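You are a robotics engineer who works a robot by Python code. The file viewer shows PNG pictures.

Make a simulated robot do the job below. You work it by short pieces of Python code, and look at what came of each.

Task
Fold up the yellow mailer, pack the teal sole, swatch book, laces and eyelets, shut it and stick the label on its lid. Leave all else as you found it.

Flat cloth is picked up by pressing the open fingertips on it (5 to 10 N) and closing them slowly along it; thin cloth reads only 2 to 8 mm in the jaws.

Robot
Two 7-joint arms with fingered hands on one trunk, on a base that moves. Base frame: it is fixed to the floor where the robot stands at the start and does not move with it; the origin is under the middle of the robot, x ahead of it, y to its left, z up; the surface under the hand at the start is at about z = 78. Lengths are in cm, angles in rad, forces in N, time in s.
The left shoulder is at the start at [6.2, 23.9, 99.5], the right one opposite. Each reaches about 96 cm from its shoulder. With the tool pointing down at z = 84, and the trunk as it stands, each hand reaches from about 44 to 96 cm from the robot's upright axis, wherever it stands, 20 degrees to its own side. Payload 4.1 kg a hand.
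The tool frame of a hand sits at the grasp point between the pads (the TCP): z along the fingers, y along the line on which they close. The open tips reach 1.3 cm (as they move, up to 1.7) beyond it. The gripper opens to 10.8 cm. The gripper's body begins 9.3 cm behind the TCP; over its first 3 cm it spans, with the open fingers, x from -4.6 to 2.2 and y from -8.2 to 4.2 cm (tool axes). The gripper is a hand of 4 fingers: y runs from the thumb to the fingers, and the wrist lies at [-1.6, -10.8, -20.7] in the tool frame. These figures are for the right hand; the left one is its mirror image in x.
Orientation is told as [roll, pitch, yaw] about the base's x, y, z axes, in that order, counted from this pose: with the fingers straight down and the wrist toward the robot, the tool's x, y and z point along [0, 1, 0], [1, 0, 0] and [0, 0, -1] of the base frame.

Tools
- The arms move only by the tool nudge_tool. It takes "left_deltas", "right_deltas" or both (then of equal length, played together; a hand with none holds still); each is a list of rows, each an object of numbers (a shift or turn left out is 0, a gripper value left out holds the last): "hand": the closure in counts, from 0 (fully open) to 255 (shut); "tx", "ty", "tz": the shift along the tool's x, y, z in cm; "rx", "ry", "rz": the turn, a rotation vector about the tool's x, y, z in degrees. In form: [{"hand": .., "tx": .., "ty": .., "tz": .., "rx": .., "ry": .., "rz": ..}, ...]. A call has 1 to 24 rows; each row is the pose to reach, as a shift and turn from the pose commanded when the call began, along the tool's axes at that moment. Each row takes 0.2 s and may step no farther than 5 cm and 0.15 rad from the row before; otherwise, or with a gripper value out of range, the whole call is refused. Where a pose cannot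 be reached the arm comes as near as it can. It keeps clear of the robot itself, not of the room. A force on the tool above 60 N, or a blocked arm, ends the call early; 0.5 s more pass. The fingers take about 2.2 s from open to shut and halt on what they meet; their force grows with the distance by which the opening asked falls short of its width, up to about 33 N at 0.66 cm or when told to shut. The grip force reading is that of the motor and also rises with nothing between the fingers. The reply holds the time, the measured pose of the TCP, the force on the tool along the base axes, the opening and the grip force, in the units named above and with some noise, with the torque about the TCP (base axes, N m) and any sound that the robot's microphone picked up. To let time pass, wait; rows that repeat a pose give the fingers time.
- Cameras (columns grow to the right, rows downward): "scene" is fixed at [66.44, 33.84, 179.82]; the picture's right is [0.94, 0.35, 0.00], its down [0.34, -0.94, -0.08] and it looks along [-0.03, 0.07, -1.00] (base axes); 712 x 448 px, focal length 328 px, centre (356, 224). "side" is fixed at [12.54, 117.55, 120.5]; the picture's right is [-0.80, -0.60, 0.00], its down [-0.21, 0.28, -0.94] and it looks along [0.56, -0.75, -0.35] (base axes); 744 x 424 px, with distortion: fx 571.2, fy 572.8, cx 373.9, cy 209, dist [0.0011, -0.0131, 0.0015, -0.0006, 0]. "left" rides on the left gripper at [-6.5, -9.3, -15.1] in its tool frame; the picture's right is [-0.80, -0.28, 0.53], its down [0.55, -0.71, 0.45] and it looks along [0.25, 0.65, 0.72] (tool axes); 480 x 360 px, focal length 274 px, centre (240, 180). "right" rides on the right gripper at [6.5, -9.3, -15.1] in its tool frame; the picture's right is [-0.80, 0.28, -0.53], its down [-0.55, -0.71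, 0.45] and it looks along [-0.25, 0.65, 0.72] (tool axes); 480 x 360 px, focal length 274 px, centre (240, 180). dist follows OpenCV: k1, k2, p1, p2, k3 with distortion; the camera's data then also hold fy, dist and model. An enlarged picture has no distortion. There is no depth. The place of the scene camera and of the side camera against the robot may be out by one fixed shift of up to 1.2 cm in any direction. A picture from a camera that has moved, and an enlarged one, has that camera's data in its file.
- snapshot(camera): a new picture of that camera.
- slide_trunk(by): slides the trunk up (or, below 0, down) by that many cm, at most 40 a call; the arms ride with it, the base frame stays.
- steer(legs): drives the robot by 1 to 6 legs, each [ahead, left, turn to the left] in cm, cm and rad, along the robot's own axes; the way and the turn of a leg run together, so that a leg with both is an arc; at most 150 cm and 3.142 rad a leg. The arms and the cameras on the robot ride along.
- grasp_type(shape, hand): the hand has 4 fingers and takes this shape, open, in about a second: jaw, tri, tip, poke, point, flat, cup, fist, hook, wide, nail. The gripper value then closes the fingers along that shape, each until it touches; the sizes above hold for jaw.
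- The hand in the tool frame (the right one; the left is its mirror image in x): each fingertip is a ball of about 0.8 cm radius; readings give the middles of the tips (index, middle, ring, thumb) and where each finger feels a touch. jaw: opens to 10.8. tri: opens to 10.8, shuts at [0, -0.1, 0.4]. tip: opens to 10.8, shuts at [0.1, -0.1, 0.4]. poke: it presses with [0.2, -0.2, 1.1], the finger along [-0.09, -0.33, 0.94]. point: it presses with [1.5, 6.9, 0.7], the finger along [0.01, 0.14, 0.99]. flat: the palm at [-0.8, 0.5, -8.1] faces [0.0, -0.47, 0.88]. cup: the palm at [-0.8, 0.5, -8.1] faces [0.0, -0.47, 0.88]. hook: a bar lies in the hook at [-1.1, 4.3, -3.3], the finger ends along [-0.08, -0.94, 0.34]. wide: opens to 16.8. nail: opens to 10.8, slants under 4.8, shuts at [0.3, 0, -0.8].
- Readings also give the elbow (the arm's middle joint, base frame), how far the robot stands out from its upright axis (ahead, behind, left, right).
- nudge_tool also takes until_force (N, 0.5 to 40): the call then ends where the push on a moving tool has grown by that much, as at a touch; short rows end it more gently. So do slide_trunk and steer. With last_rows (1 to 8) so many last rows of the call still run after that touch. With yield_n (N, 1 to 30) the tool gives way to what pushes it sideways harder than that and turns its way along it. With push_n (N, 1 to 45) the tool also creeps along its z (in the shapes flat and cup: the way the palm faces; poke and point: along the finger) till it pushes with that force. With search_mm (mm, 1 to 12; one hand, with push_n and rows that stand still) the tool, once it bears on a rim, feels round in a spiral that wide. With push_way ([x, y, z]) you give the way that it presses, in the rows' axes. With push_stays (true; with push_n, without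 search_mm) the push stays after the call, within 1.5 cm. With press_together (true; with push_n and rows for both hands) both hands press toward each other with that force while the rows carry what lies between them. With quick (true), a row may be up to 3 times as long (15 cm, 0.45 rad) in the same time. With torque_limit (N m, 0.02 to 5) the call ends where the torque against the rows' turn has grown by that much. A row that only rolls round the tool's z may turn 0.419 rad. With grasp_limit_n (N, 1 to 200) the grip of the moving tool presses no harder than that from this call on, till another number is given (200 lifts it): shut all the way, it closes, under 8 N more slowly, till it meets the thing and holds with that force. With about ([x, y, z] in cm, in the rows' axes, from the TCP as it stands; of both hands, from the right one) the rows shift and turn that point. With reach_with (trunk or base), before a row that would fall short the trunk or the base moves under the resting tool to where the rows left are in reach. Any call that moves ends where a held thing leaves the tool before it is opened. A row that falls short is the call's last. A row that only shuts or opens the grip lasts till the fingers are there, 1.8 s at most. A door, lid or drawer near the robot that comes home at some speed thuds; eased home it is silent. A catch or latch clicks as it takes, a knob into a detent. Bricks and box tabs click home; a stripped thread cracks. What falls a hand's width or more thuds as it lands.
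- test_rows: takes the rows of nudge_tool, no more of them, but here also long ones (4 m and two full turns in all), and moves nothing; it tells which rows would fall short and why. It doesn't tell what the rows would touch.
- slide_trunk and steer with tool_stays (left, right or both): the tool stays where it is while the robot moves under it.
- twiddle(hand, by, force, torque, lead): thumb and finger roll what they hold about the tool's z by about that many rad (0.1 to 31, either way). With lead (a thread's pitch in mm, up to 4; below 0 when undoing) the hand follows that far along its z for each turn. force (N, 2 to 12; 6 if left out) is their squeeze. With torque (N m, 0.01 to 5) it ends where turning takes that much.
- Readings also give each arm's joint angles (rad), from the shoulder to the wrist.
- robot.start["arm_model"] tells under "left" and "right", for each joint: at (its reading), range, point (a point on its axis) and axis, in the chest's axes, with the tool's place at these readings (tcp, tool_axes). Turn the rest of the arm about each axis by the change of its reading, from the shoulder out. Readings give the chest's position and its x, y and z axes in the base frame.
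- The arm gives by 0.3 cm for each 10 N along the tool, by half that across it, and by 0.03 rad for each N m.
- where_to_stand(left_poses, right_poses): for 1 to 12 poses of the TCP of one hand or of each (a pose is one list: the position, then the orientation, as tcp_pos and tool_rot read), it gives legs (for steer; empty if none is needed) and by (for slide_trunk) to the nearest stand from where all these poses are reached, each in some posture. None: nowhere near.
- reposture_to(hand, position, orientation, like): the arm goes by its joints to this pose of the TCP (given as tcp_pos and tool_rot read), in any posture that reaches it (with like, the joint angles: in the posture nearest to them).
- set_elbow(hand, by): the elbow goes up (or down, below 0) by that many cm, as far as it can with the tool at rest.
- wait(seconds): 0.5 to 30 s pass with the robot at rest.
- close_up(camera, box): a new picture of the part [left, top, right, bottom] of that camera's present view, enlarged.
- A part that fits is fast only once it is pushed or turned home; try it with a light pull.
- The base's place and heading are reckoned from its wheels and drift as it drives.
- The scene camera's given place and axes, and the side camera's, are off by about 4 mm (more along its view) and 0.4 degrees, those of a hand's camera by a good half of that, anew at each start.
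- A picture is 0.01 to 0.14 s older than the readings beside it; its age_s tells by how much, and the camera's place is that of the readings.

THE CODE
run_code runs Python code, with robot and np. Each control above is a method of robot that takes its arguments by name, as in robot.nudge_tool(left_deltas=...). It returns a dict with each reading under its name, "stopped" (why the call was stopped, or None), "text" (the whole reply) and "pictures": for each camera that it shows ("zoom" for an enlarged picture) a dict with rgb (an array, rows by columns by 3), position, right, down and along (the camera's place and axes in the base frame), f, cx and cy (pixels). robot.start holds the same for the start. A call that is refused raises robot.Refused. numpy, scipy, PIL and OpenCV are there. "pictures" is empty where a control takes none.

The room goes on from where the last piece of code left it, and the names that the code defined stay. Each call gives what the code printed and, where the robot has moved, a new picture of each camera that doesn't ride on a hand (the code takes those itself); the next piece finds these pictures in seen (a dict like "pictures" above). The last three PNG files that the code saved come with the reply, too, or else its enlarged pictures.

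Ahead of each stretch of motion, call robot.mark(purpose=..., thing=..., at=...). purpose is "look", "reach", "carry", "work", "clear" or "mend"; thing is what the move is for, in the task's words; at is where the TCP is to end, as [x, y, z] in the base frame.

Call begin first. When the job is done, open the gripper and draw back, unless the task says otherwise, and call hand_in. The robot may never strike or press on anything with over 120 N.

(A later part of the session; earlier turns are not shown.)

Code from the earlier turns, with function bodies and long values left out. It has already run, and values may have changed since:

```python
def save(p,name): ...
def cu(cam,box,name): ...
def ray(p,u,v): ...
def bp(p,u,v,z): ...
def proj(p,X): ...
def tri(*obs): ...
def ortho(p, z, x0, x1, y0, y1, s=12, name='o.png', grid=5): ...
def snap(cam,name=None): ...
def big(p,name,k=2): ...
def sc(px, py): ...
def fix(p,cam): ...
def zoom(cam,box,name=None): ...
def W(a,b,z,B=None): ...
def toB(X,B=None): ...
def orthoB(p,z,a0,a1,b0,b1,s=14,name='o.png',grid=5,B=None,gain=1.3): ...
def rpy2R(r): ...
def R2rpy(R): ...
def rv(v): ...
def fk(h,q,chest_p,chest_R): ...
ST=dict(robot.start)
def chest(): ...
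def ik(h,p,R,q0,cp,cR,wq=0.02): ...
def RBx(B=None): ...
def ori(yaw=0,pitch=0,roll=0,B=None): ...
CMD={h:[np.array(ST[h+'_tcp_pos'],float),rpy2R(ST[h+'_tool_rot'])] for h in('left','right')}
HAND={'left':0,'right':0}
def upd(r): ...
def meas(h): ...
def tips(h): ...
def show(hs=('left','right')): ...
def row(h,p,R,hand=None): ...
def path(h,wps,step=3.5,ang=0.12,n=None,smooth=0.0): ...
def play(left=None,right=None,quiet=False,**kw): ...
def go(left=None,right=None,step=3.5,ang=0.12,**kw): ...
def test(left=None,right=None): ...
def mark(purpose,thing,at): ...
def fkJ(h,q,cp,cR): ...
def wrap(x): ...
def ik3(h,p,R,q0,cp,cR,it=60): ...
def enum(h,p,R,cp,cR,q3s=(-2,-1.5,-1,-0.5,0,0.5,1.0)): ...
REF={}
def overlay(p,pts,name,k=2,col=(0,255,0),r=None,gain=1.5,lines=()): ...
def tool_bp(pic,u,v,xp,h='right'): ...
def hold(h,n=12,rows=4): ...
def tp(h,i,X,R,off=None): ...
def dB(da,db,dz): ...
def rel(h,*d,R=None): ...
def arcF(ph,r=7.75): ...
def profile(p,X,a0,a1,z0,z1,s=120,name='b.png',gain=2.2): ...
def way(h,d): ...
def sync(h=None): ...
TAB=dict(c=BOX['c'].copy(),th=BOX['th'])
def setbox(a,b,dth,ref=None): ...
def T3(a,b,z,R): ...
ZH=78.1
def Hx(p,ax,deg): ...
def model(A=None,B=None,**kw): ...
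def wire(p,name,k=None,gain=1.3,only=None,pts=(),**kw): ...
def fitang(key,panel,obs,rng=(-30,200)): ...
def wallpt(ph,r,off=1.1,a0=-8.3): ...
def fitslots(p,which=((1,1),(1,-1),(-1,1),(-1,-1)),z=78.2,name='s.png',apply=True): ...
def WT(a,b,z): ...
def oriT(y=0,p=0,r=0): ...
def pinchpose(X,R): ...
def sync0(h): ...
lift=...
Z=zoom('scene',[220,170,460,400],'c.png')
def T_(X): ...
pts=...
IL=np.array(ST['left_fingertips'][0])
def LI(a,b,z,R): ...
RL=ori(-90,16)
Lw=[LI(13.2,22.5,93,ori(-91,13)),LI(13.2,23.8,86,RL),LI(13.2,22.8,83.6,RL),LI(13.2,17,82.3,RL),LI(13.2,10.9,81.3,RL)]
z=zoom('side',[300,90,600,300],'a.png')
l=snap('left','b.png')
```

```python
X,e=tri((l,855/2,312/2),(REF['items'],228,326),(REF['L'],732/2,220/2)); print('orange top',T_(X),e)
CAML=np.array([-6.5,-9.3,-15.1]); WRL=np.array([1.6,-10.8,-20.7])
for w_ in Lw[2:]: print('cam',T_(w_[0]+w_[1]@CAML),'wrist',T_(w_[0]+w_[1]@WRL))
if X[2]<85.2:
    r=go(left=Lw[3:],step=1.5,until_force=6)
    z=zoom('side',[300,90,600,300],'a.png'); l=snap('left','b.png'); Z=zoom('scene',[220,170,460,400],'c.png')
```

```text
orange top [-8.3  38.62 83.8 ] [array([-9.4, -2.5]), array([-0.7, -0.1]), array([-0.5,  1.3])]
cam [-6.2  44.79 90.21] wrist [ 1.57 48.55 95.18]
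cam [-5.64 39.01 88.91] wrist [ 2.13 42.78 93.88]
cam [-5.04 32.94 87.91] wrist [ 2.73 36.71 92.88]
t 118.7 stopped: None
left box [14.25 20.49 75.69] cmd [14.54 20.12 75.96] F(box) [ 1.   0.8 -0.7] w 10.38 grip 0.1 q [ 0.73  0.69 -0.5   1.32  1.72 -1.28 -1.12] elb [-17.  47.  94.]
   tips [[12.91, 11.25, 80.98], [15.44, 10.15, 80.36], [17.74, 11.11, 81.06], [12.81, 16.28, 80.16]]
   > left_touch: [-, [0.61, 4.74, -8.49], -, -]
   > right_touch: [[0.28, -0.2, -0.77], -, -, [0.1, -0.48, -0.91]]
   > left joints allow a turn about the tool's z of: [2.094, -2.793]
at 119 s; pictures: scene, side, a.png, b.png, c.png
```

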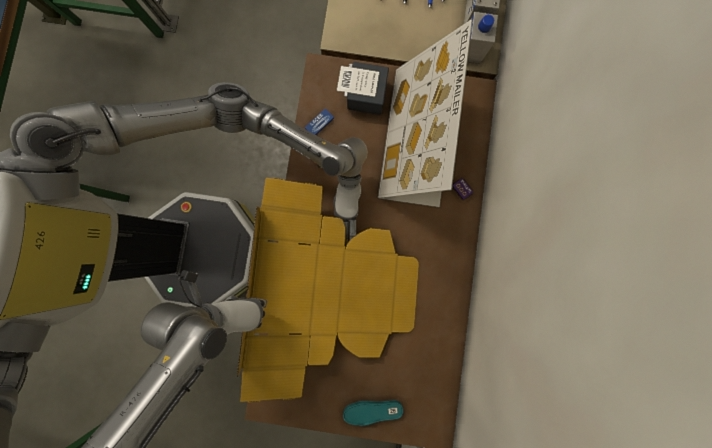

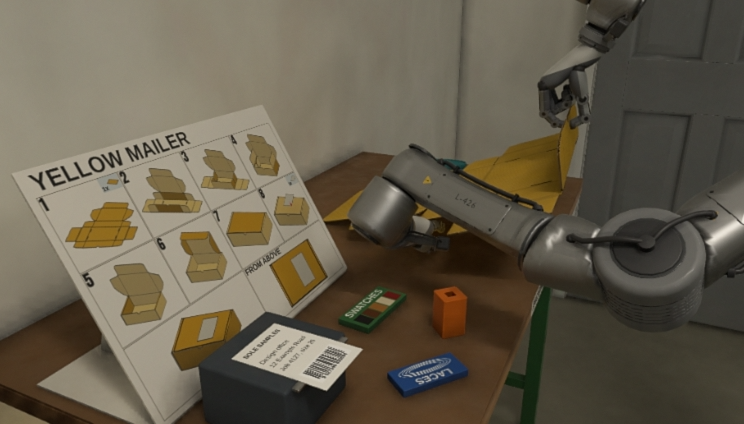

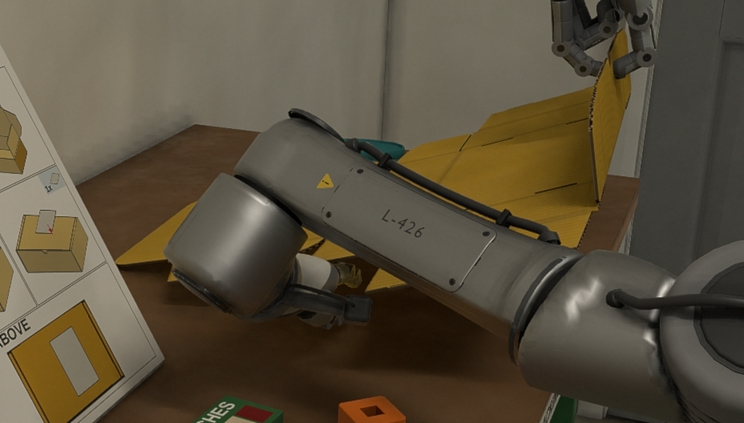

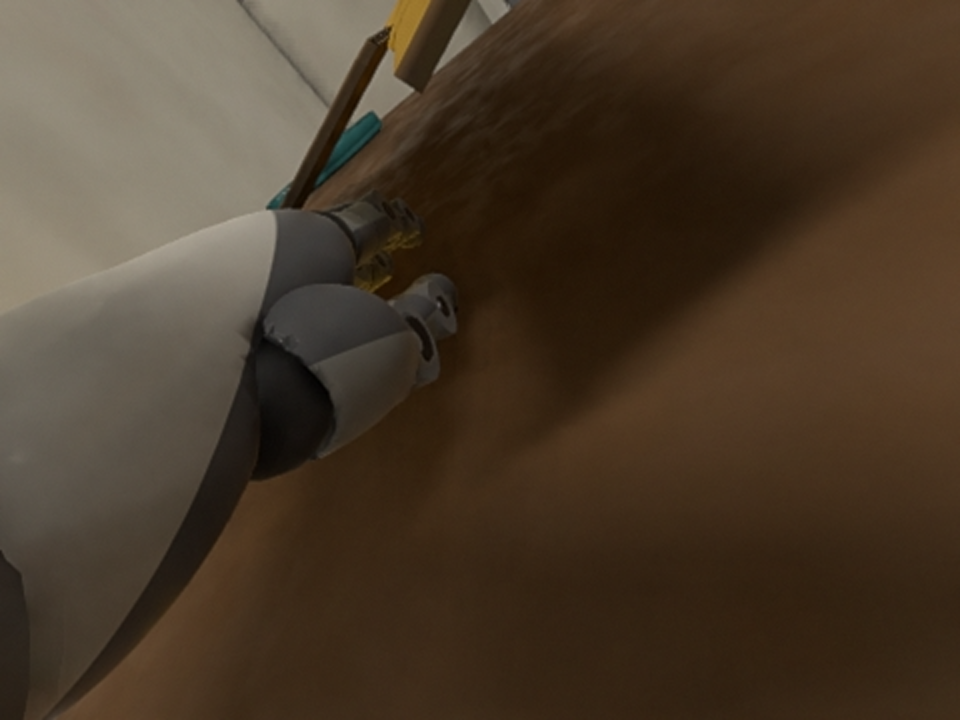

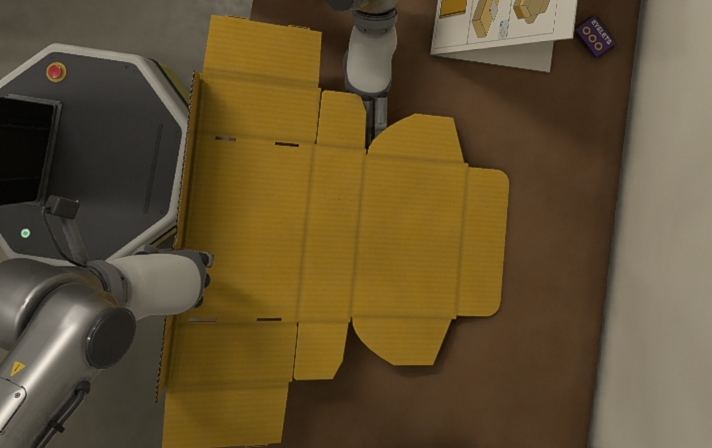

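```python
a1=bp(Z,368,153,84.4); a2=bp(Z,351,317,84.9); c1=bp(Z,316,144,86.9); c2=bp(Z,297,322,87.0)
print(T_(a1),T_(a2),T_(c1),T_(c2))
for u,v in((a1,a2),(c1,c2)): d=T_(u)-T_(v); print(np.degrees(np.arctan2(-d[0],d[1])),(T_(u)+T_(v))/2)
for nm,u,v in(('IP',441,302),('MP',420,345)):
    print(nm,[np.round(tool_bp(l,u/2,v/2,xp,'left'),1) for xp in(-2.2,-2.5,-2.8)])
print(ST['left_fingertips'])
```

```text
[ 5.31 11.53 84.4 ] [  6.45 -12.29  84.9 ] [-2.27 11.7  86.9 ] [ -0.98 -13.58  87.  ]
2.740024679501998 [ 5.88 -0.38 84.65]
2.9211828601056733 [-1.625 -0.94  86.95 ]
IP [array([-2.2,  3.2, -4.5]), array([-2.5,  2.3, -5.3]), array([-2.8,  1.4, -6.1])]
MP [array([-2.2, -0.2, -6.8]), array([-2.5, -0.8, -7.4]), array([-2.8, -1.5, -8. ])]
[[-1.34, 10.33, -2.59], [1.19, 11.21, -1.7], [3.49, 10.48, -2.65], [-1.45, 5.26, -3.16]]
at 119 s; pictures: none, as the robot has not moved
```

```python
setbox(-10.3,-1.4,2.8,TAB); sync0('left')
RL=ori(-90,18)
Lw=[LI(14.5,16.8,80.8,RL),LI(18.4,17.2,80.7,RL),LI(18.5,15.2,80.6,RL)]
low=[pinchpose(WT(-17.6,-4.25,93),oriT(3,-6)),pinchpose(WT(-19.4,-4.3,87.5),oriT(3,3)),pinchpose(WT(-20.5,-4.35,83.7),oriT(3,9))]
test(left=Lw,right=low)
mark('reach','yellow mailer (under the lid root)',Lw[-1][0])
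r=go(left=Lw,step=1.6)
Z=zoom('scene',[220,170,460,400],'a.png'); l=snap('left','b.png')
```

```text
BOX in table frame [-10.3  -1.4] 2.8
every row is in reach
left fingertips at the last pose, as now bent (base frame): [[65.2, 37.7, 80.7], [67.8, 37.3, 80.1], [69.8, 38.8, 80.7], [63.8, 42.5, 79.6]]
right fingertips at the last pose, as now bent (base frame): [[41.6, 13.5, 83.8], [40.5, 11.9, 89.1], [40.7, 10.0, 89.9], [40.3, 12.9, 83.6]]
t 121.3 stopped: None
left box [19.98 24.13 74.93] cmd [19.84 24.22 74.94] F(box) [0.1 0.8 0.1] w 10.38 grip 0.0 q [ 0.97  0.55 -0.46  0.7   1.76 -1.45 -1.5 ] elb [-12.  40.  99.]
   tips [[18.62, 15.09, 80.56], [21.22, 14.09, 79.83], [23.45, 14.96, 80.66], [18.52, 20.09, 79.55]]
   > right_touch: [[0.42, -0.27, -0.73], -, -, [0.12, -0.46, -0.94]]
   > left joints allow a turn about the tool's z of: [0.0, -3.665]
at 121 s; pictures: scene, side, a.png, b.png
```

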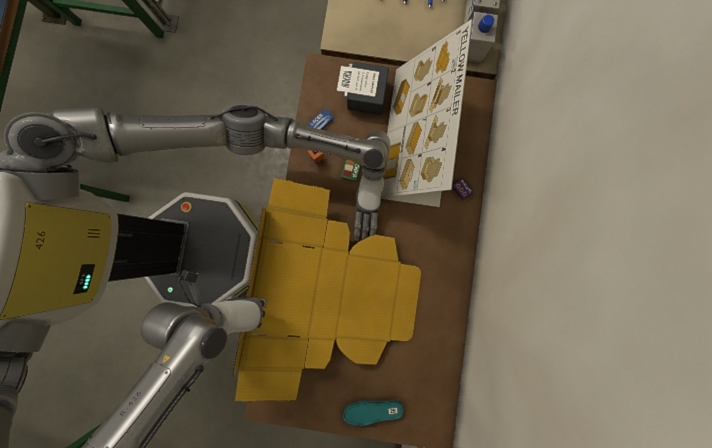

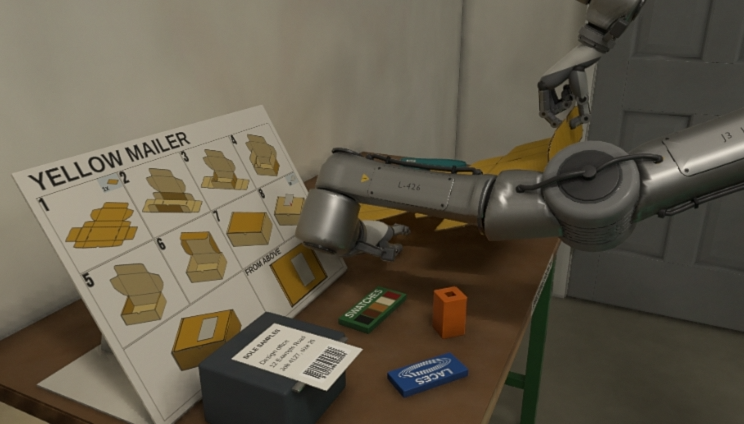

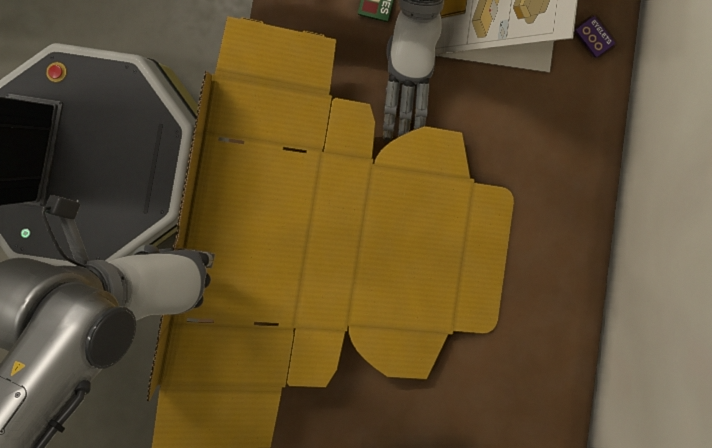

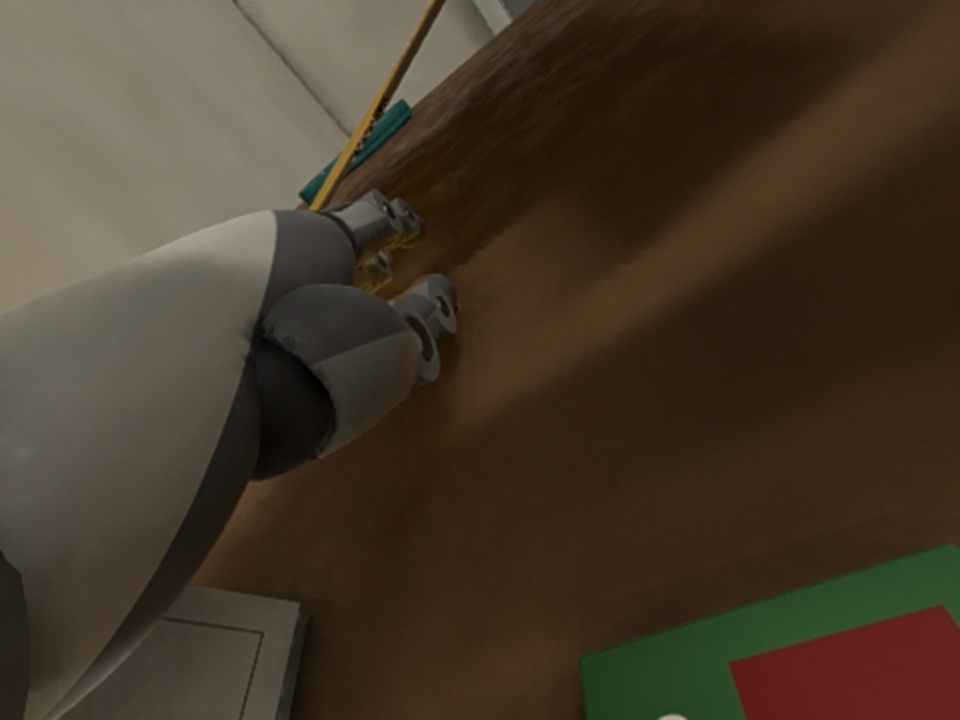

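```python
a1=bp(Z,372,164,84.4); a2=bp(Z,348,325,84.9); c1=bp(Z,324,151,86.9); c2=bp(Z,294,327,87.0)
for u,v in((a1,a2),(c1,c2)): d=T_(u)-T_(v); print(np.degrees(np.arctan2(-d[0],d[1])),(T_(u)+T_(v))/2)
print('far edge',T_(bp(Z,513,202,78.1)),T_(bp(Z,499,318,78.1)))
X,e=tri((REF['side'],261,105),(REF['scene'],455,190)); print('board top right',T_(X),e)
X,e=tri((REF['side'],347,268),(REF['scene'],379,198)); print('board bottom right',T_(X),e)
print('wrist',T_(meas('left')[0]+meas('left')[1]@WRL))
up=[pinchpose(WT(-14.2,-3.6,102.5),oriT(2,-17)),pinchpose(WT(-12.0,-1.4,105.9),oriT(2,-22))]
test(right=up)
```

```text
0.12200956752102435 [ 6.165 -1.73  84.65 ]
-0.727237795936252 [-1.13  -1.725 86.95 ]
far edge [28.88  7.3  78.1 ] [ 29.1  -10.75  78.1 ]
board top right [ 28.35  28.32 104.47] [array([-3.6, -1.1]), array([-2.4,  1.1])]
board bottom right [12.75 28.47 78.69] [array([-0.9, -0.1]), array([-0.4,  0.2])]
wrist [ 9.26 40.35 91.33]
every row is in reach
right fingertips at the last pose, as now bent (base frame): [[49.3, 18.1, 105.8], [51.0, 17.2, 111.1], [51.6, 15.5, 112.0], [48.1, 17.6, 106.4]]
at 121 s; pictures: scene, side
```

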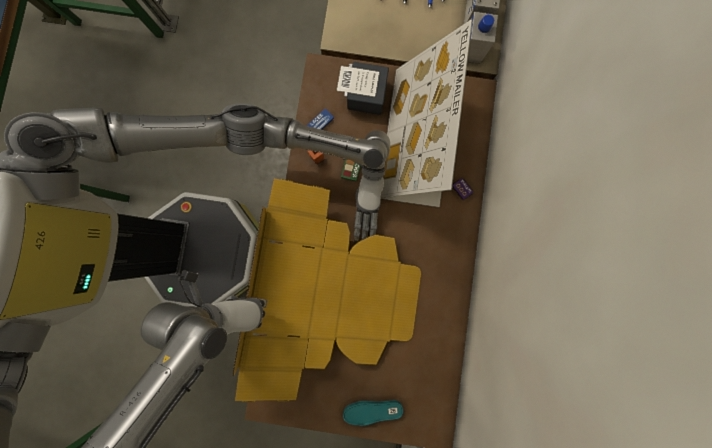

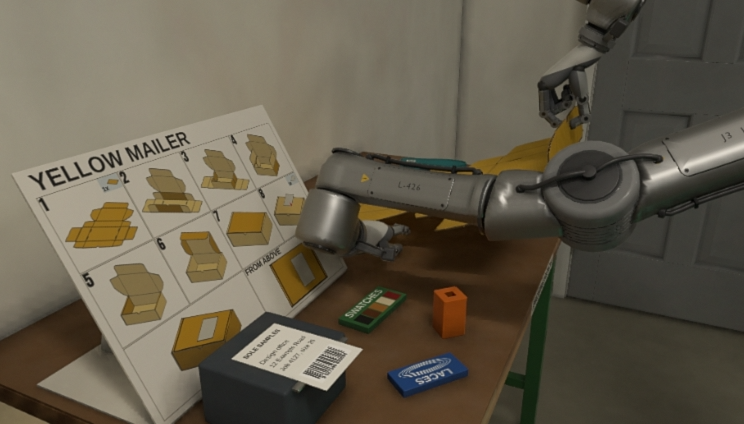

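```python
setbox(-11.75,-1.73,0,TAB)
up=[pinchpose(WT(-14.3,-4.2,102),oriT(1,-17)),pinchpose(WT(-12.6,-4.2,105),oriT(0,-21))]
RL=ori(-90,20)
Lw=[LI(19.2,11.5,80.8,RL)]
mark('work','yellow mailer (fingers under the lid)',Lw[-1][0])
r=go(right=up,step=1.8,quiet=True)
r=go(left=Lw,step=1.3)
Z=zoom('scene',[220,170,460,400],'a.png')
low=[pinchpose(WT(-16.4,-4.2,98.9),oriT(0,-13)),pinchpose(WT(-18.8,-4.2,93),oriT(0,-6)),pinchpose(WT(-20.8,-4.2,87.5),oriT(1,3)),pinchpose(WT(-21.8,-4.2,83.7),oriT(2,8))]
test(right=low)
```

```text
BOX in table frame [-11.75  -1.73] 0.0
t 124.1 stopped: None
left box [20.64 20.27 74.85] cmd [20.54 20.32 74.83] F(box) [ 0.1  0.4 -0.1] w 10.38 grip 0.1 q [ 1.03  0.45 -0.45  0.6   1.75 -1.46 -1.55] elb [-11.  35. 100.]
   tips [[19.28, 11.44, 80.79], [21.78, 10.39, 80.14], [24.11, 11.3, 80.9], [19.19, 16.4, 79.61]]
   > right_touch: [[0.35, -0.18, -0.71], -, -, [0.18, -0.56, -0.94]]
   > left joints allow a turn about the tool's z of: [0.0, -3.665]
every row is in reach
right fingertips at the last pose, as now bent (base frame): [[40.3, 13.3, 83.8], [39.3, 11.8, 89.1], [39.4, 9.9, 89.9], [39.0, 12.8, 83.7]]
at 124 s; pictures: scene, side, a.png
```

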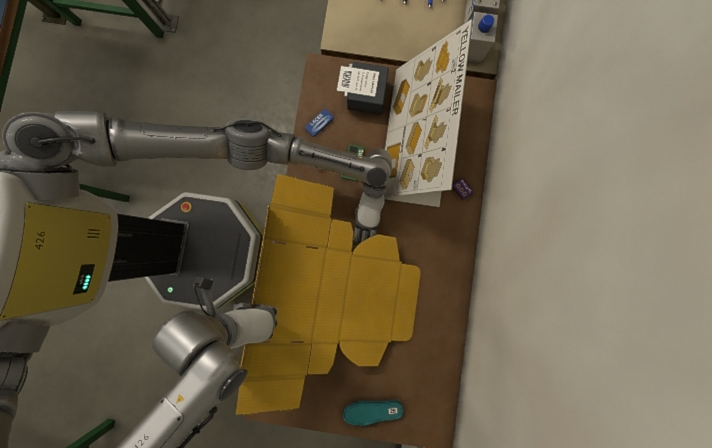

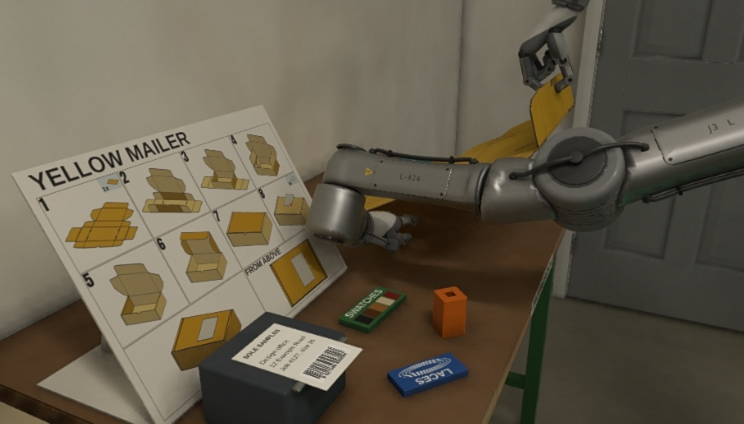

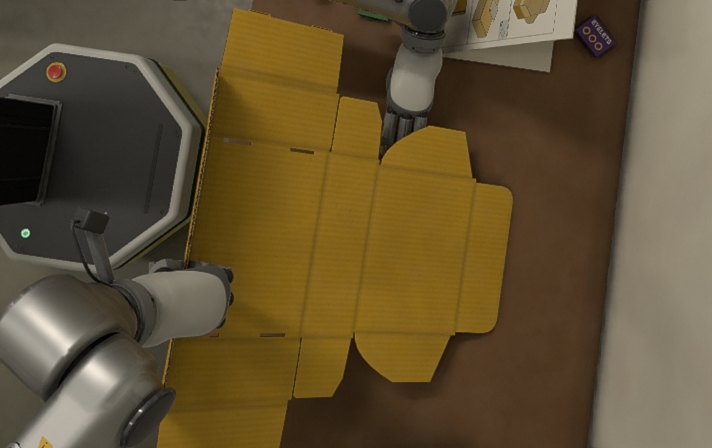

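```python
mark('carry','yellow mailer (set the front down)',low[-1][0])
r=go(right=low,step=1.6); show(['left'])
Z=zoom('scene',[220,170,460,400]); wire(Z,'a.png'); z=zoom('side',[300,120,600,320],'b.png'); snap('right','c.png');
```

```text
t 128.0 stopped: None
right box [-10.08  -2.99  82.77] cmd [-9.93 -2.67 82.91] F(box) [-0.   0.4  1. ] w 0.0 grip 13.9 q [ 1.96  0.36 -2.08  2.34 -2.42  1.37 -0.52] elb [ -9. -17. 129.]
   tips [[-9.87, -2.56, 83.64], [-11.21, -3.92, 88.93], [-11.56, -5.74, 89.79], [-11.29, -2.85, 83.52]]
   > left_touch: [[-1.16, 8.15, -6.06], -, -, -]
   > right_touch: [[0.34, -0.17, -0.55], -, -, [0.12, -0.5, -0.93]]
   > right joints allow a turn about the tool's z of: [4.538, -2.967]
t 128.0 stopped: None
left box [20.65 20.32 74.82] cmd [20.54 20.32 74.83] F(box) [ 0.1  0.3 -0.3] w 0.0 grip 0.1 q [ 1.03  0.45 -0.45  0.59  1.75 -1.46 -1.56] elb [-11.  35. 100.]
   tips [[19.31, 11.42, 80.91], [21.78, 10.43, 80.11], [24.08, 11.29, 80.65], [19.18, 16.44, 79.57]]
   > left_touch: [[-1.16, 8.15, -6.06], -, -, -]
   > right_touch: [[0.34, -0.17, -0.55], -, -, [0.12, -0.5, -0.93]]
   > right joints allow a turn about the tool's z of: [4.538, -2.967]
at 128 s; pictures: scene, side, a.png, b.png, c.png
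```

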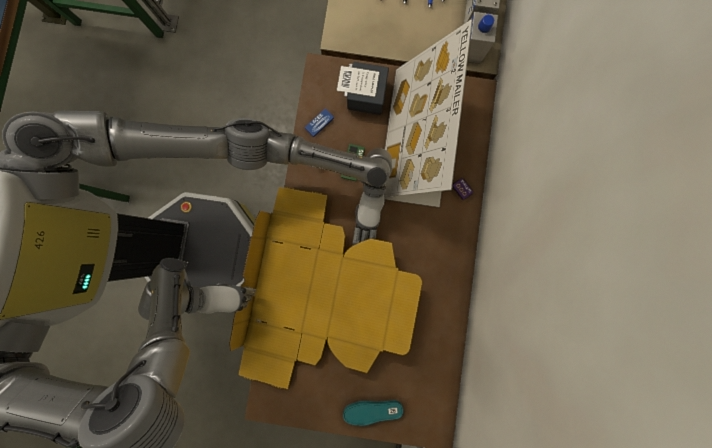

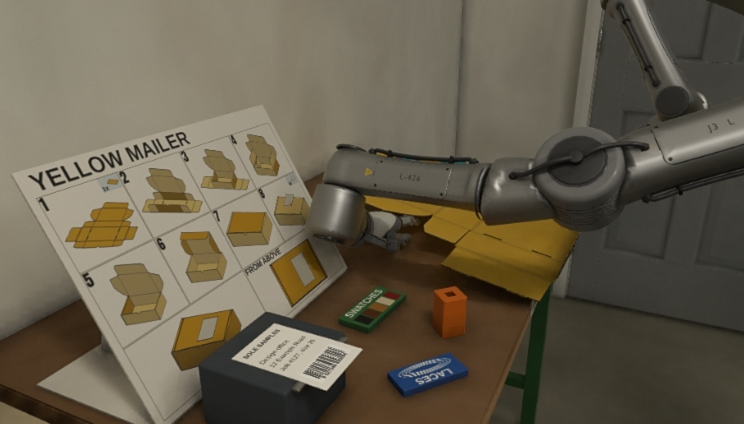

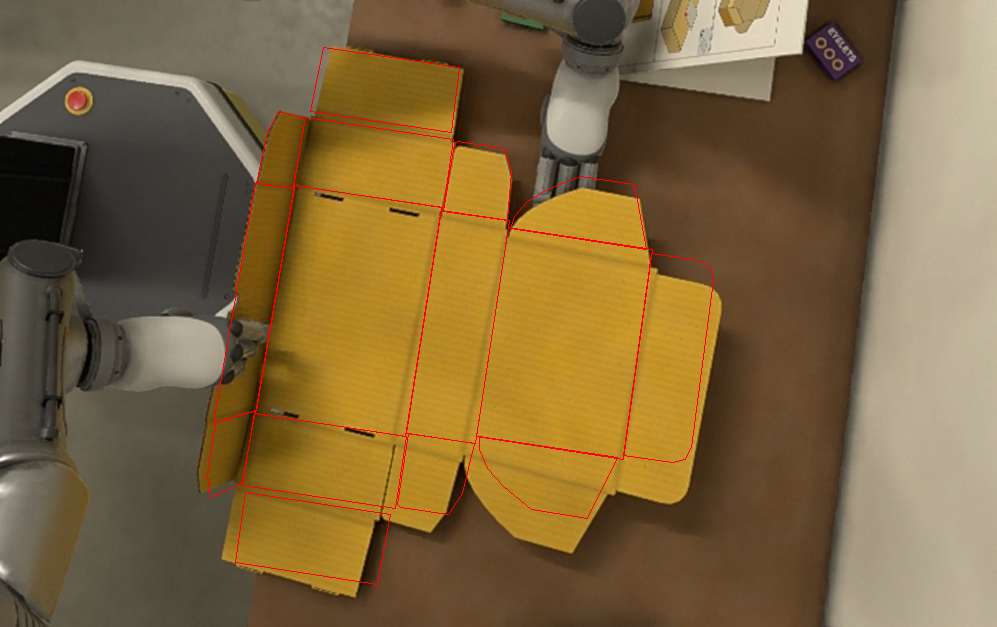

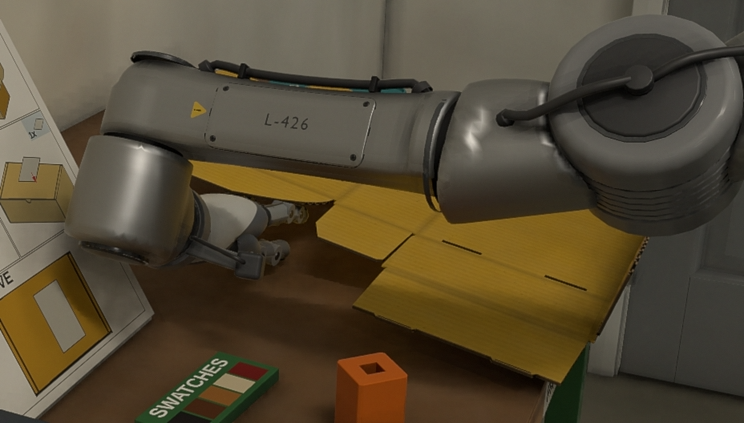

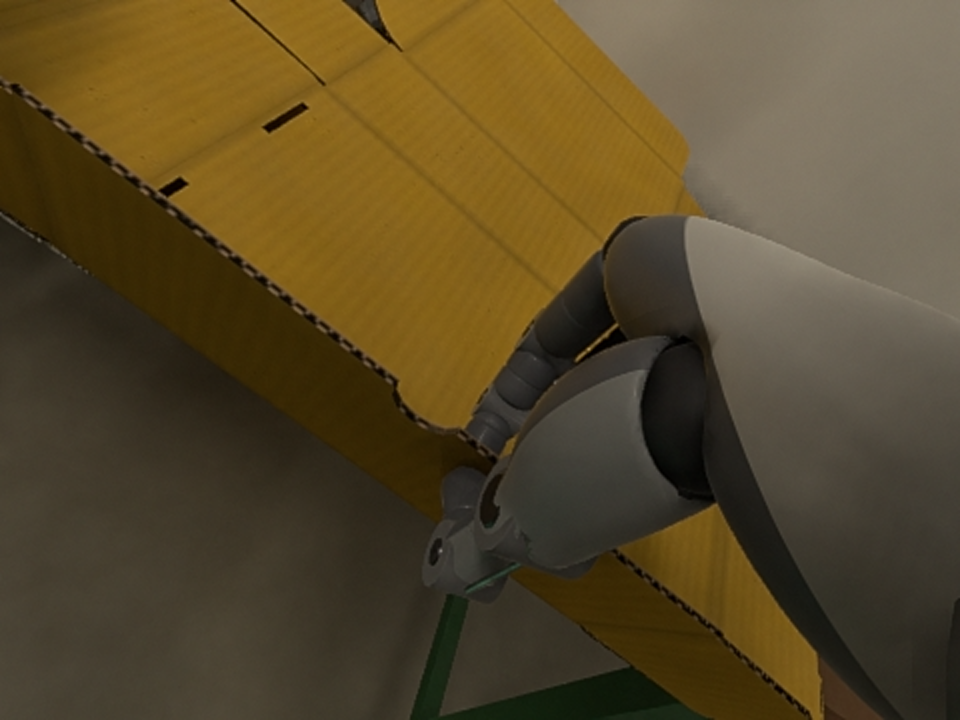

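```python
setbox(-11.55,-2.15,-2.5,TAB)
RH=ori(20,0)
c=CMD['right']
w=[(c[0]+dB(0,0,0.3),c[1],200),(c[0]+dB(1.2,0,4.8),ori(8,5),150),(W(-2.5,-3,88.5),ori(16,0),60),(W(0.2,-3,86),RH,0),(W(0.2,-3,82.5),RH,0)]
test(right=w+[(W(0.2,-3,79.2),RH)])
mark('reach','yellow mailer (hold the floor)',W(0.2,-3,79.3))
seq=[(c[0],c[1],225),(c[0],c[1],200)]+path('right',w[1:],step=1.8)
seq=[(p_,R_,min(h_,200) if i>1 else h_) for i,(p_,R_,h_) in enumerate(seq)]
r=play(right=seq,grasp_limit_n=200); show(['left'])
Z=zoom('scene',[220,170,460,400]); wire(Z,'a.png'); z=zoom('side',[300,120,600,320],'b.png')
```

```text
BOX in table frame [-11.55  -2.15] -2.5
every row is in reach
right fingertips at the last pose, as now bent (base frame): [[50.4, 14.7, 80.0], [50.6, 13.3, 85.5], [51.3, 11.7, 86.3], [49.3, 13.9, 80.1]]
t 132.3 stopped: None
right box [ 0.08 -3.23 82.66] cmd [ 0.2 -3.  82.5] F(box) [ 0.4 -0.6  0. ] w 10.12 grip 0.0 q [ 1.99  0.59 -2.2   2.04 -2.42  0.74 -1.07] elb [ -9. -25. 133.]
   tips [[5.73, -1.17, 82.39], [0.07, -4.34, 87.73], [0.28, -6.08, 88.67], [-5.43, -5.91, 82.49]]
   > left_touch: [-, -, [3.4, 8.05, -6.0], -]
   > right joints allow a turn about the tool's z of: [6.283, -2.269]
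t 132.3 stopped: None
left box [19.51 21.62 74.84] cmd [19.42 21.61 74.83] F(box) [-0.3  0.8 -0.9] w 10.37 grip 0.0 q [ 1.03  0.45 -0.45  0.59  1.75 -1.46 -1.56] elb [-13.  35. 100.]
   tips [[18.59, 12.71, 80.83], [21.08, 11.79, 80.12], [23.34, 12.74, 80.66], [18.22, 17.68, 79.59]]
   > left_touch: [-, -, [3.4, 8.05, -6.0], -]
   > right joints allow a turn about the tool's z of: [6.283, -2.269]
at 134 s; pictures: scene, side, a.png, b.png
```

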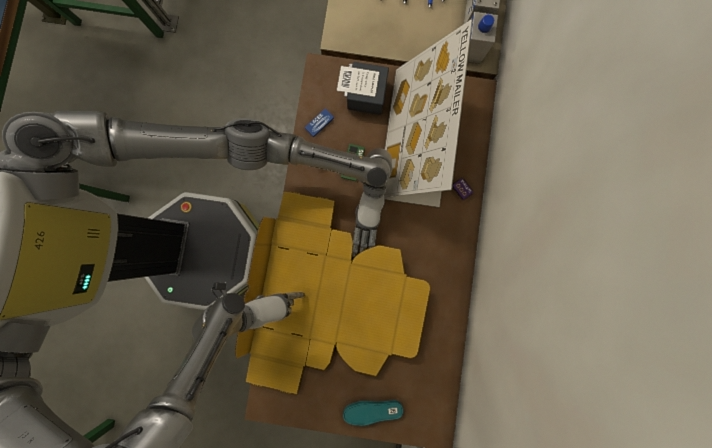

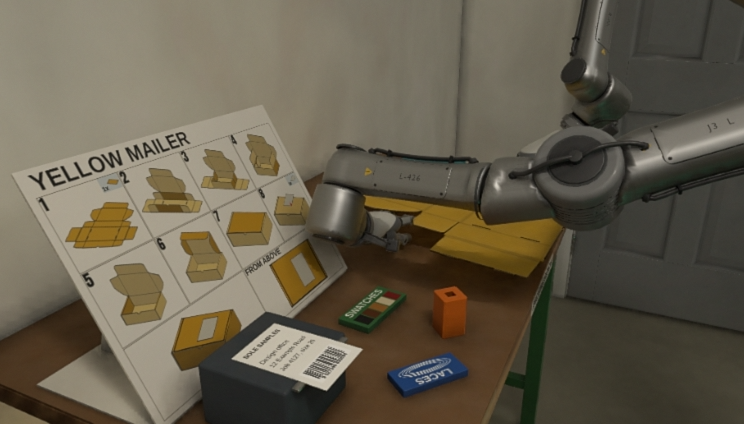

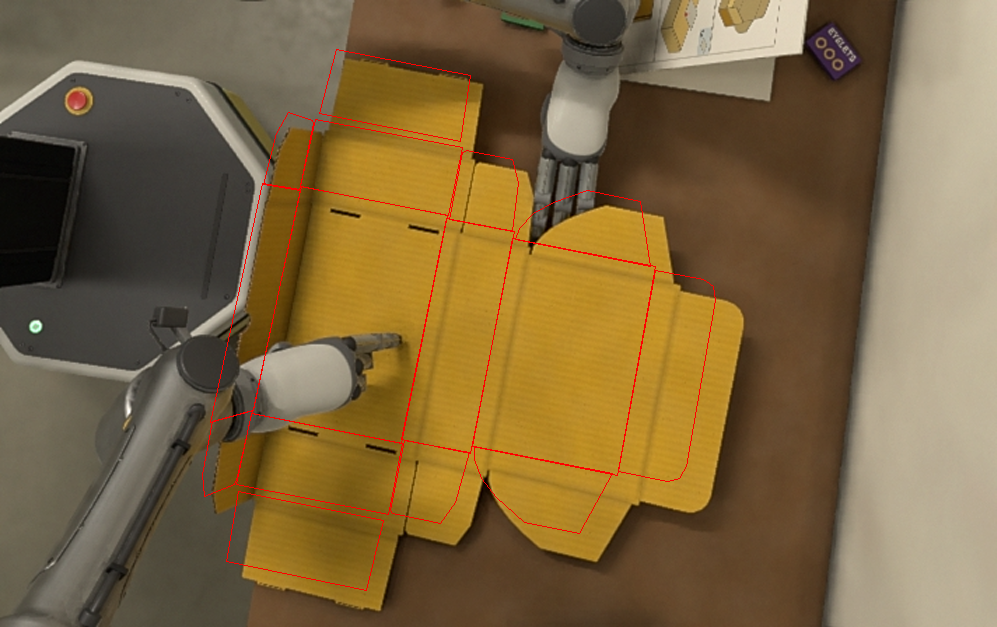

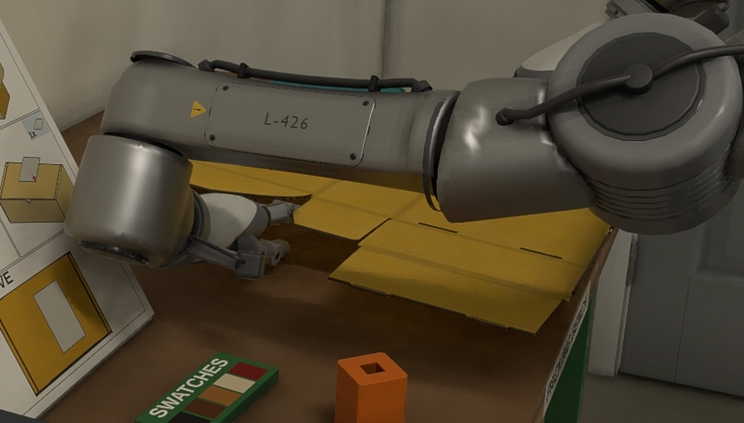

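```python
setbox(1.8,-1.9,-0.3)
r=go(right=[(W(0,-2,81.8),RH),(W(0,-2,78.8),RH)],step=0.8,until_force=8)
r=hold('right',22); show(['left'])
Z=zoom('scene',[220,170,460,400]); fitslots(Z); wire(Z,'a.png',K=12); z=zoom('side',[300,120,600,320],'b.png'); snap('left','c.png');
```

```text
BOX in table frame [-9.83 -4.13] -2.8
t 139.3 stopped: stopped in row 7 (right hand): the force on the tool changed by as much as was asked; the commanded pose now lies on the row's line, as far along as the tool got
right box [ 0.12 -2.24 79.57] cmd [ 0.11 -2.21 79.37] F(box) [ 0.3 -2.   5.8] w 10.11 grip 0.1 q [ 1.87  0.62 -2.16  1.97 -2.47  0.75 -1.13] elb [-10. -25. 129.]
   tips [[5.99, -0.12, 79.33], [0.07, -3.37, 84.64], [0.27, -5.12, 85.58], [-5.38, -4.94, 79.35]]
   > left_touch: [[-1.85, 10.4, -2.72], [1.05, 9.83, -4.64], -, -]
   > right_touch: [[-0.07, 6.28, 0.76], -, -, -]
   > right joints allow a turn about the tool's z of: [5.76, -2.269]
   > stopped in row 7 (right hand): the force on the tool changed by as much as was asked; the commanded pose now lies on the row's line, as far along as the tool got
t 141.1 stopped: None
right box [ 0.18 -2.15 79.13] cmd [ 0.13 -2.13 78.49] F(box) [ 3.6 -1.5 18.3] w 10.34 grip 0.1 q [ 1.86  0.61 -2.16  1.96 -2.48  0.76 -1.13] elb [-10. -25. 128.]
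   tips [[5.67, -0.15, 78.81], [0.11, -3.28, 84.2], [0.31, -5.03, 85.13], [-5.44, -5.03, 78.96]]
   > left_mean force: [0.0, 1.6, -3.8]
   > left_touch: [[-0.93, 10.98, -2.9], [0.97, 9.95, -4.64], -, -]
   > right_mean force: [2.76, -0.97, 13.56]
   > right_still pressing with: 22
   > right_touch: [[0.2, 6.26, 0.95], -, -, [-0.86, -6.23, 0.66]]
   > right joints allow a turn about the tool's z of: [5.585, -2.094]
t 141.1 stopped: None
left box [17.63 23.65 74.72] cmd [17.49 23.6  74.83] F(box) [ 0.5  1.6 -4.2] w 0.02 grip 0.1 q [ 1.04  0.44 -0.45  0.56  1.74 -1.46 -1.57] elb [-15.  36. 101.]
   tips [[16.76, 14.56, 80.63], [19.4, 13.75, 80.27], [21.6, 14.85, 80.22], [16.37, 19.65, 79.43]]
   > left_mean force: [0.0, 1.6, -3.8]
   > left_touch: [[-0.93, 10.98, -2.9], [0.97, 9.95, -4.64], -, -]
   > right_mean force: [2.76, -0.97, 13.56]
   > right_still pressing with: 22
   > right_touch: [[0.2, 6.26, 0.95], -, -, [-0.86, -6.23, 0.66]]
   > right joints allow a turn about the tool's z of: [5.585, -2.094]
slot 1 1 [0.42 0.52] len 3.4 w 0.45
slot 1 -1 [0.23 0.49] len 3.45 w 0.45
slot -1 1 [0.41 0.58] len 3.45 w 0.4
slot -1 -1 [1.42 0.52] len 1.25 w 0.4
BOX in table frame [-9.49 -3.6 ] -3.25
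at 141 s; pictures: scene, side, a.png, b.png, c.png
```

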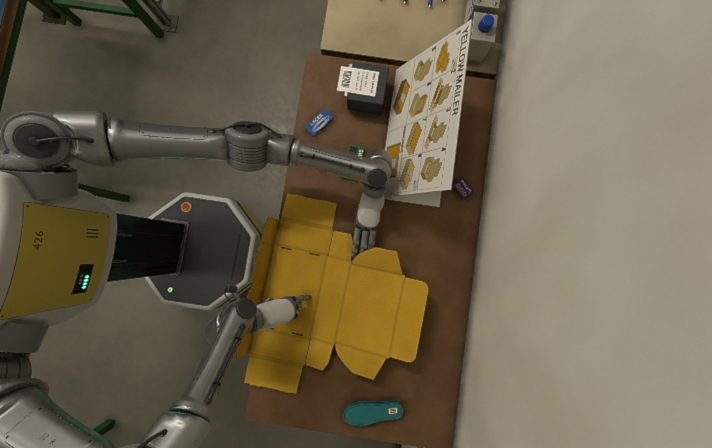

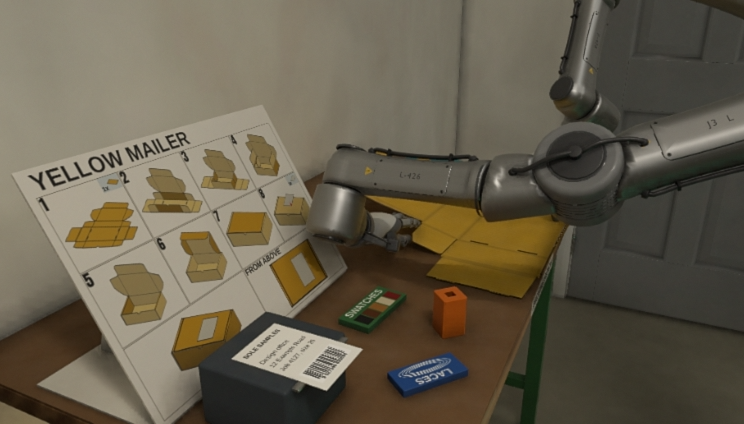

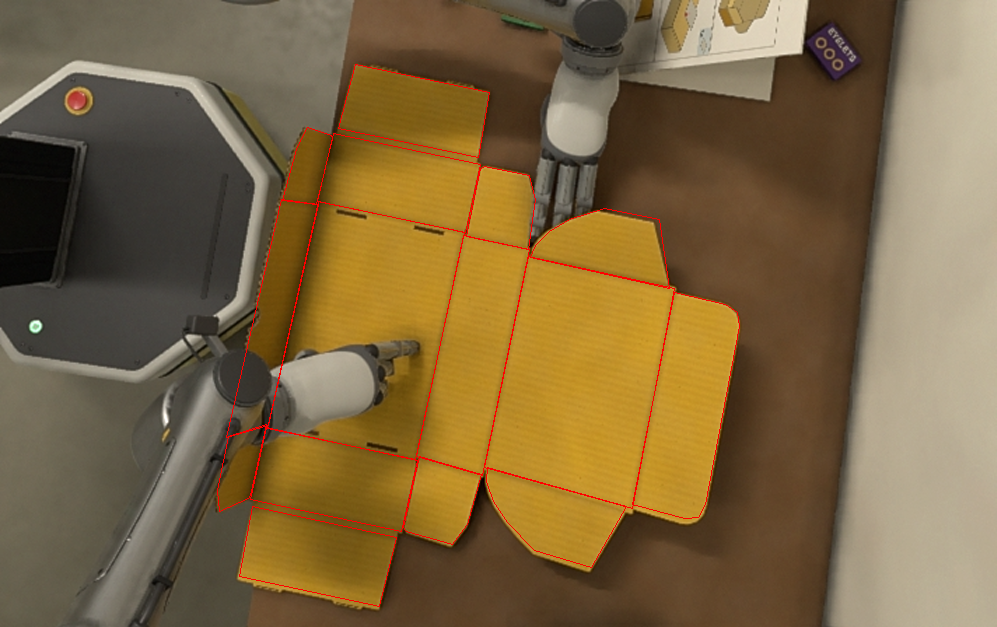

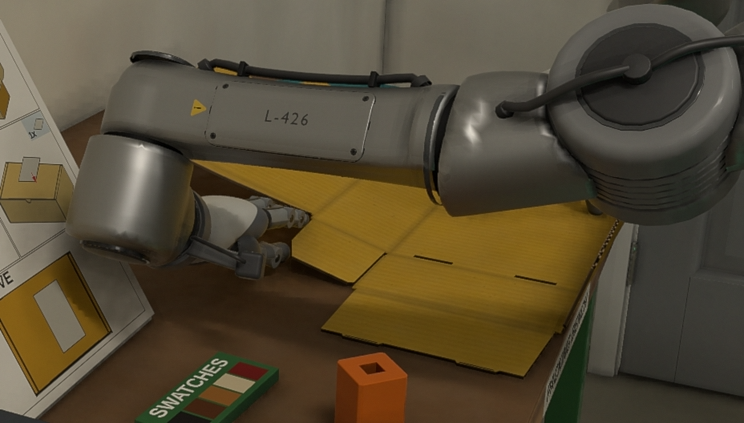

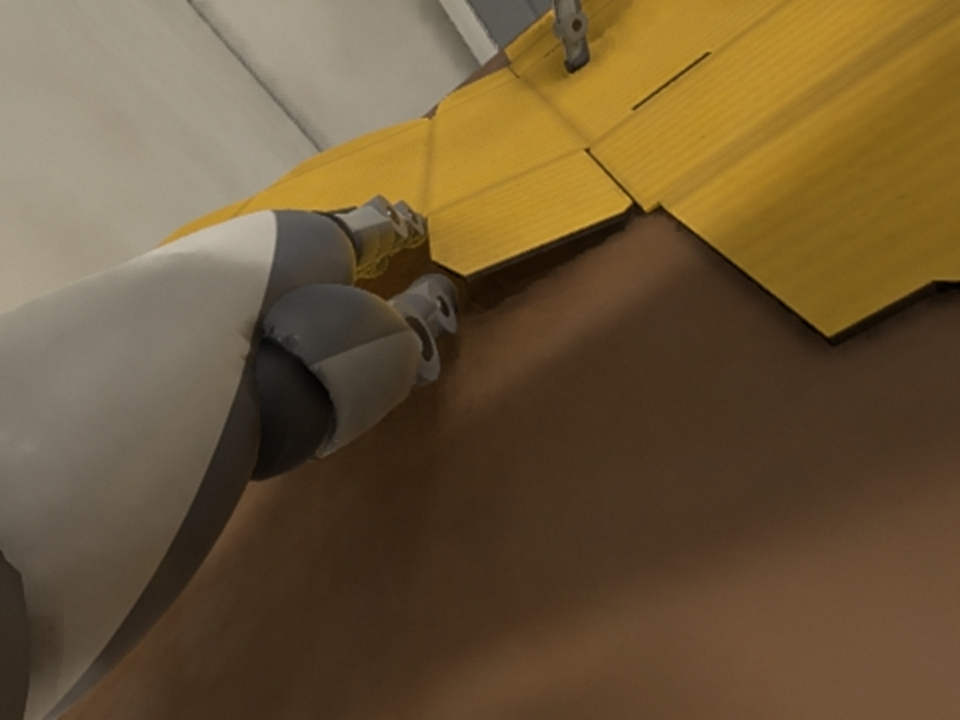

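```python
sync('left'); 
Rn=meas('left')[1]; ax=dB(0,-np.cos(np.radians(24)),-np.sin(np.radians(24)))
def RLf(roll,yaw=0,pitch=20):
    Rb=ori(-90,pitch); s=np.radians(44-pitch); ax=dB(0,-np.cos(s),-np.sin(s))
    return rv([0,0,np.radians(yaw)])@rv(ax*np.radians(roll))@Rb
FL=np.array([[-1.34,10.33,-2.59],[1.19,11.21,-1.7],[3.49,10.48,-2.65],[-1.45,5.26,-3.16]])
def backpt(ph,r=11,off=1.15):
    ph=np.radians(ph); return 8.45+r*np.cos(ph)+off*np.sin(ph), ZH+r*np.sin(ph)-off*np.cos(ph)
i0=toB(CMD['left'][0]+CMD['left'][1]@IL); print(np.round(i0,2))
Lw=[LI(i0[0]+0.3,i0[1]+0.2,80.5,RLf(20,4)),LI(i0[0]+1.0,i0[1],80.4,RLf(36,6)),LI(18.9,12.6,80.6,RLf(38,6)),LI(18.9,10.6,81.4,RLf(38,5))]
arcL=[LI(*[backpt(ph)[0],10.4,backpt(ph)[1]],RLf(np.interp(ph,[30,90],[36,25]),np.interp(ph,[30,80],[5,0]))) for ph in(30,40,50,60,70,80,88)]
arcL2=[LI(*[backpt(ph)[0],10.4,backpt(ph)[1]],RLf(25,0)) for ph in(97,106,115,124,132,138)]
for w_ in Lw+arcL+arcL2:
    f=toB(w_[0]+FL@w_[1].T); print('idx',np.round(f[0],1),'ring',np.round(f[2],1),'th',np.round(f[3],1),'camT',np.round(T_(w_[0]+w_[1]@CAML),1),'wristT',np.round(T_(w_[0]+w_[1]@WRL),1))
test(left=Lw+arcL+arcL2)
```

```text
[16.27 14.27 80.67]
idx [16.6 14.5 80.5] ring [21.1 14.  82.1] th [17.2 19.4 79.4] camT [ 4.3 33.2 84.2] wristT [10.9 35.6 91.3]
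idx [17.3 14.3 80.4] ring [21.2 13.4 83.1] th [18.5 19.2 79.7] camT [ 6.  33.2 83.5] wristT [10.7 35.  92.1]
idx [18.9 12.6 80.6] ring [22.7 11.7 83.4] th [20.2 17.5 79.9] camT [ 7.8 31.4 83.6] wristT [12.2 33.2 92.4]
idx [18.9 10.6 81.4] ring [22.7  9.6 84.2] th [20.3 15.5 80.7] camT [ 8.  29.5 84.4] wristT [12.5 31.2 93.2]
idx [18.6 10.4 82.6] ring [22.5  9.5 85.3] th [19.9 15.3 81.9] camT [ 7.4 29.3 85.7] wristT [12.2 31.  94.3]
idx [17.6 10.4 84.3] ring [21.6  9.5 86.9] th [18.9 15.3 83.5] camT [ 6.7 29.3 87.4] wristT [11.7 31.1 95.8]
idx [16.4 10.4 85.8] ring [20.5  9.4 88.2] th [17.7 15.3 85. ] camT [ 5.7 29.4 89. ] wristT [11.  31.2 97.2]
idx [14.9 10.4 87.1] ring [19.1  9.4 89.4] th [16.3 15.3 86.2] camT [ 4.4 29.5 90.3] wristT [10.  31.2 98.4]
idx [13.3 10.4 88. ] ring [17.5  9.4 90.3] th [14.6 15.2 87.1] camT [ 3.  29.6 91.3] wristT [ 8.7 31.3 99.3]
idx [11.5 10.4 88.7] ring [15.7  9.4 90.8] th [12.8 15.2 87.8] camT [ 1.4 29.7 92.1] wristT [ 7.4 31.3 99.9]
idx [10.  10.4 89.1] ring [14.3  9.4 91. ] th [11.2 15.3 88.1] camT [-0.3 29.8 92.5] wristT [  5.9  31.5 100.1]
idx [ 8.3 10.4 89.2] ring [12.6  9.5 91.1] th [ 9.5 15.3 88.2] camT [-2.  29.9 92.6] wristT [  4.1  31.6 100.2]
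idx [ 6.5 10.4 89. ] ring [10.8  9.5 91. ] th [ 7.7 15.3 88. ] camT [-3.8 30.  92.4] wristT [  2.4  31.7 100.1]
idx [ 4.8 10.4 88.6] ring [ 9.2  9.5 90.5] th [ 6.1 15.3 87.6] camT [-5.4 30.1 92. ] wristT [ 0.7 31.8 99.6]
idx [ 3.3 10.4 87.9] ring [ 7.6  9.5 89.8] th [ 4.5 15.3 86.9] camT [-7.  30.2 91.3] wristT [-0.8 31.8 98.9]
idx [ 1.9 10.4 87. ] ring [ 6.3  9.5 89. ] th [ 3.2 15.3 86.1] camT [-8.3 30.2 90.5] wristT [-2.2 31.9 98.1]
idx [ 1.  10.4 86.3] ring [ 5.4  9.5 88.3] th [ 2.3 15.3 85.3] camT [-9.2 30.3 89.8] wristT [-3.  32.  97.4]
every row is in reach
left fingertips at the last pose, as now bent (base frame): [[51.5, 26.8, 86.3], [54.0, 25.6, 87.0], [56.1, 26.7, 87.8], [52.1, 31.8, 85.2]]
at 141 s; pictures: scene, side
```

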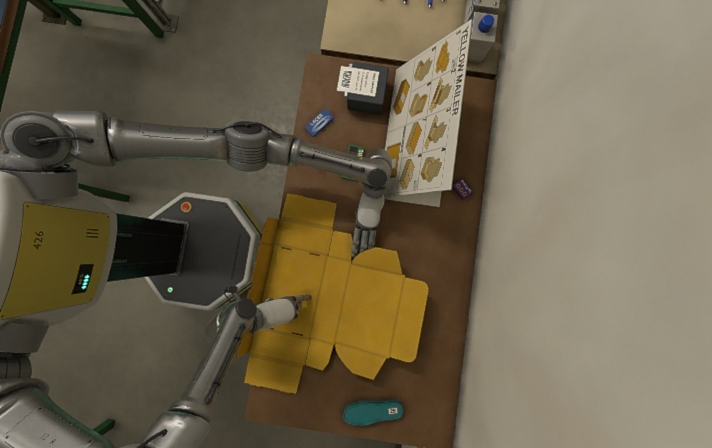

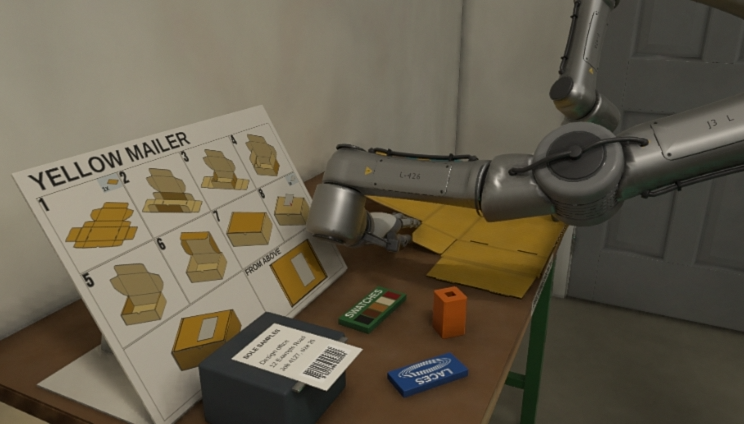

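```python
Lw=[LI(i0[0]+0.3,i0[1]+0.2,80.5,RLf(20,7)),LI(i0[0]+1.0,i0[1],80.4,RLf(36,11)),LI(18.9,12.6,80.6,RLf(38,12)),LI(18.9,10.6,81.4,RLf(38,11))]
arcL=[LI(*[backpt(ph)[0],10.4,backpt(ph)[1]],RLf(np.interp(ph,[30,90],[36,25]),np.interp(ph,[30,85],[10,0]))) for ph in(30,40,50,60,70,80,88)]
mark('work','yellow mailer (fold the back wall up)',arcL[-1][0])
r=go(left=Lw[:2],step=1.2,ang=0.08)
Z=zoom('scene',[220,170,460,400]); wire(Z,'a.png',K=20); z=zoom('side',[300,120,600,320],'b.png'); snap('left','c.png');
```

```text
t 143.2 stopped: None
left box [22.02 23.31 76.81] cmd [22.06 23.14 76.73] F(box) [ 1.3  5.2 -2.9] w 10.37 grip 0.1 q [ 0.89  0.5  -0.38  0.92  1.67 -1.24 -1.92] elb [-19.  40.  97.]
   tips [[17.29, 14.41, 80.62], [18.91, 13.05, 81.96], [21.47, 14.0, 82.85], [18.01, 19.42, 79.75]]
   > left_touch: [-, [1.36, 12.12, -3.09], -, -]
   > right_still pressing with: 22
   > right_touch: [[0.33, 6.37, 0.86], -, -, [-0.69, -6.18, 0.6]]
   > left joints allow a turn about the tool's z of: [1.745, -2.094]
at 143 s; pictures: scene, side, a.png, b.png, c.png
```

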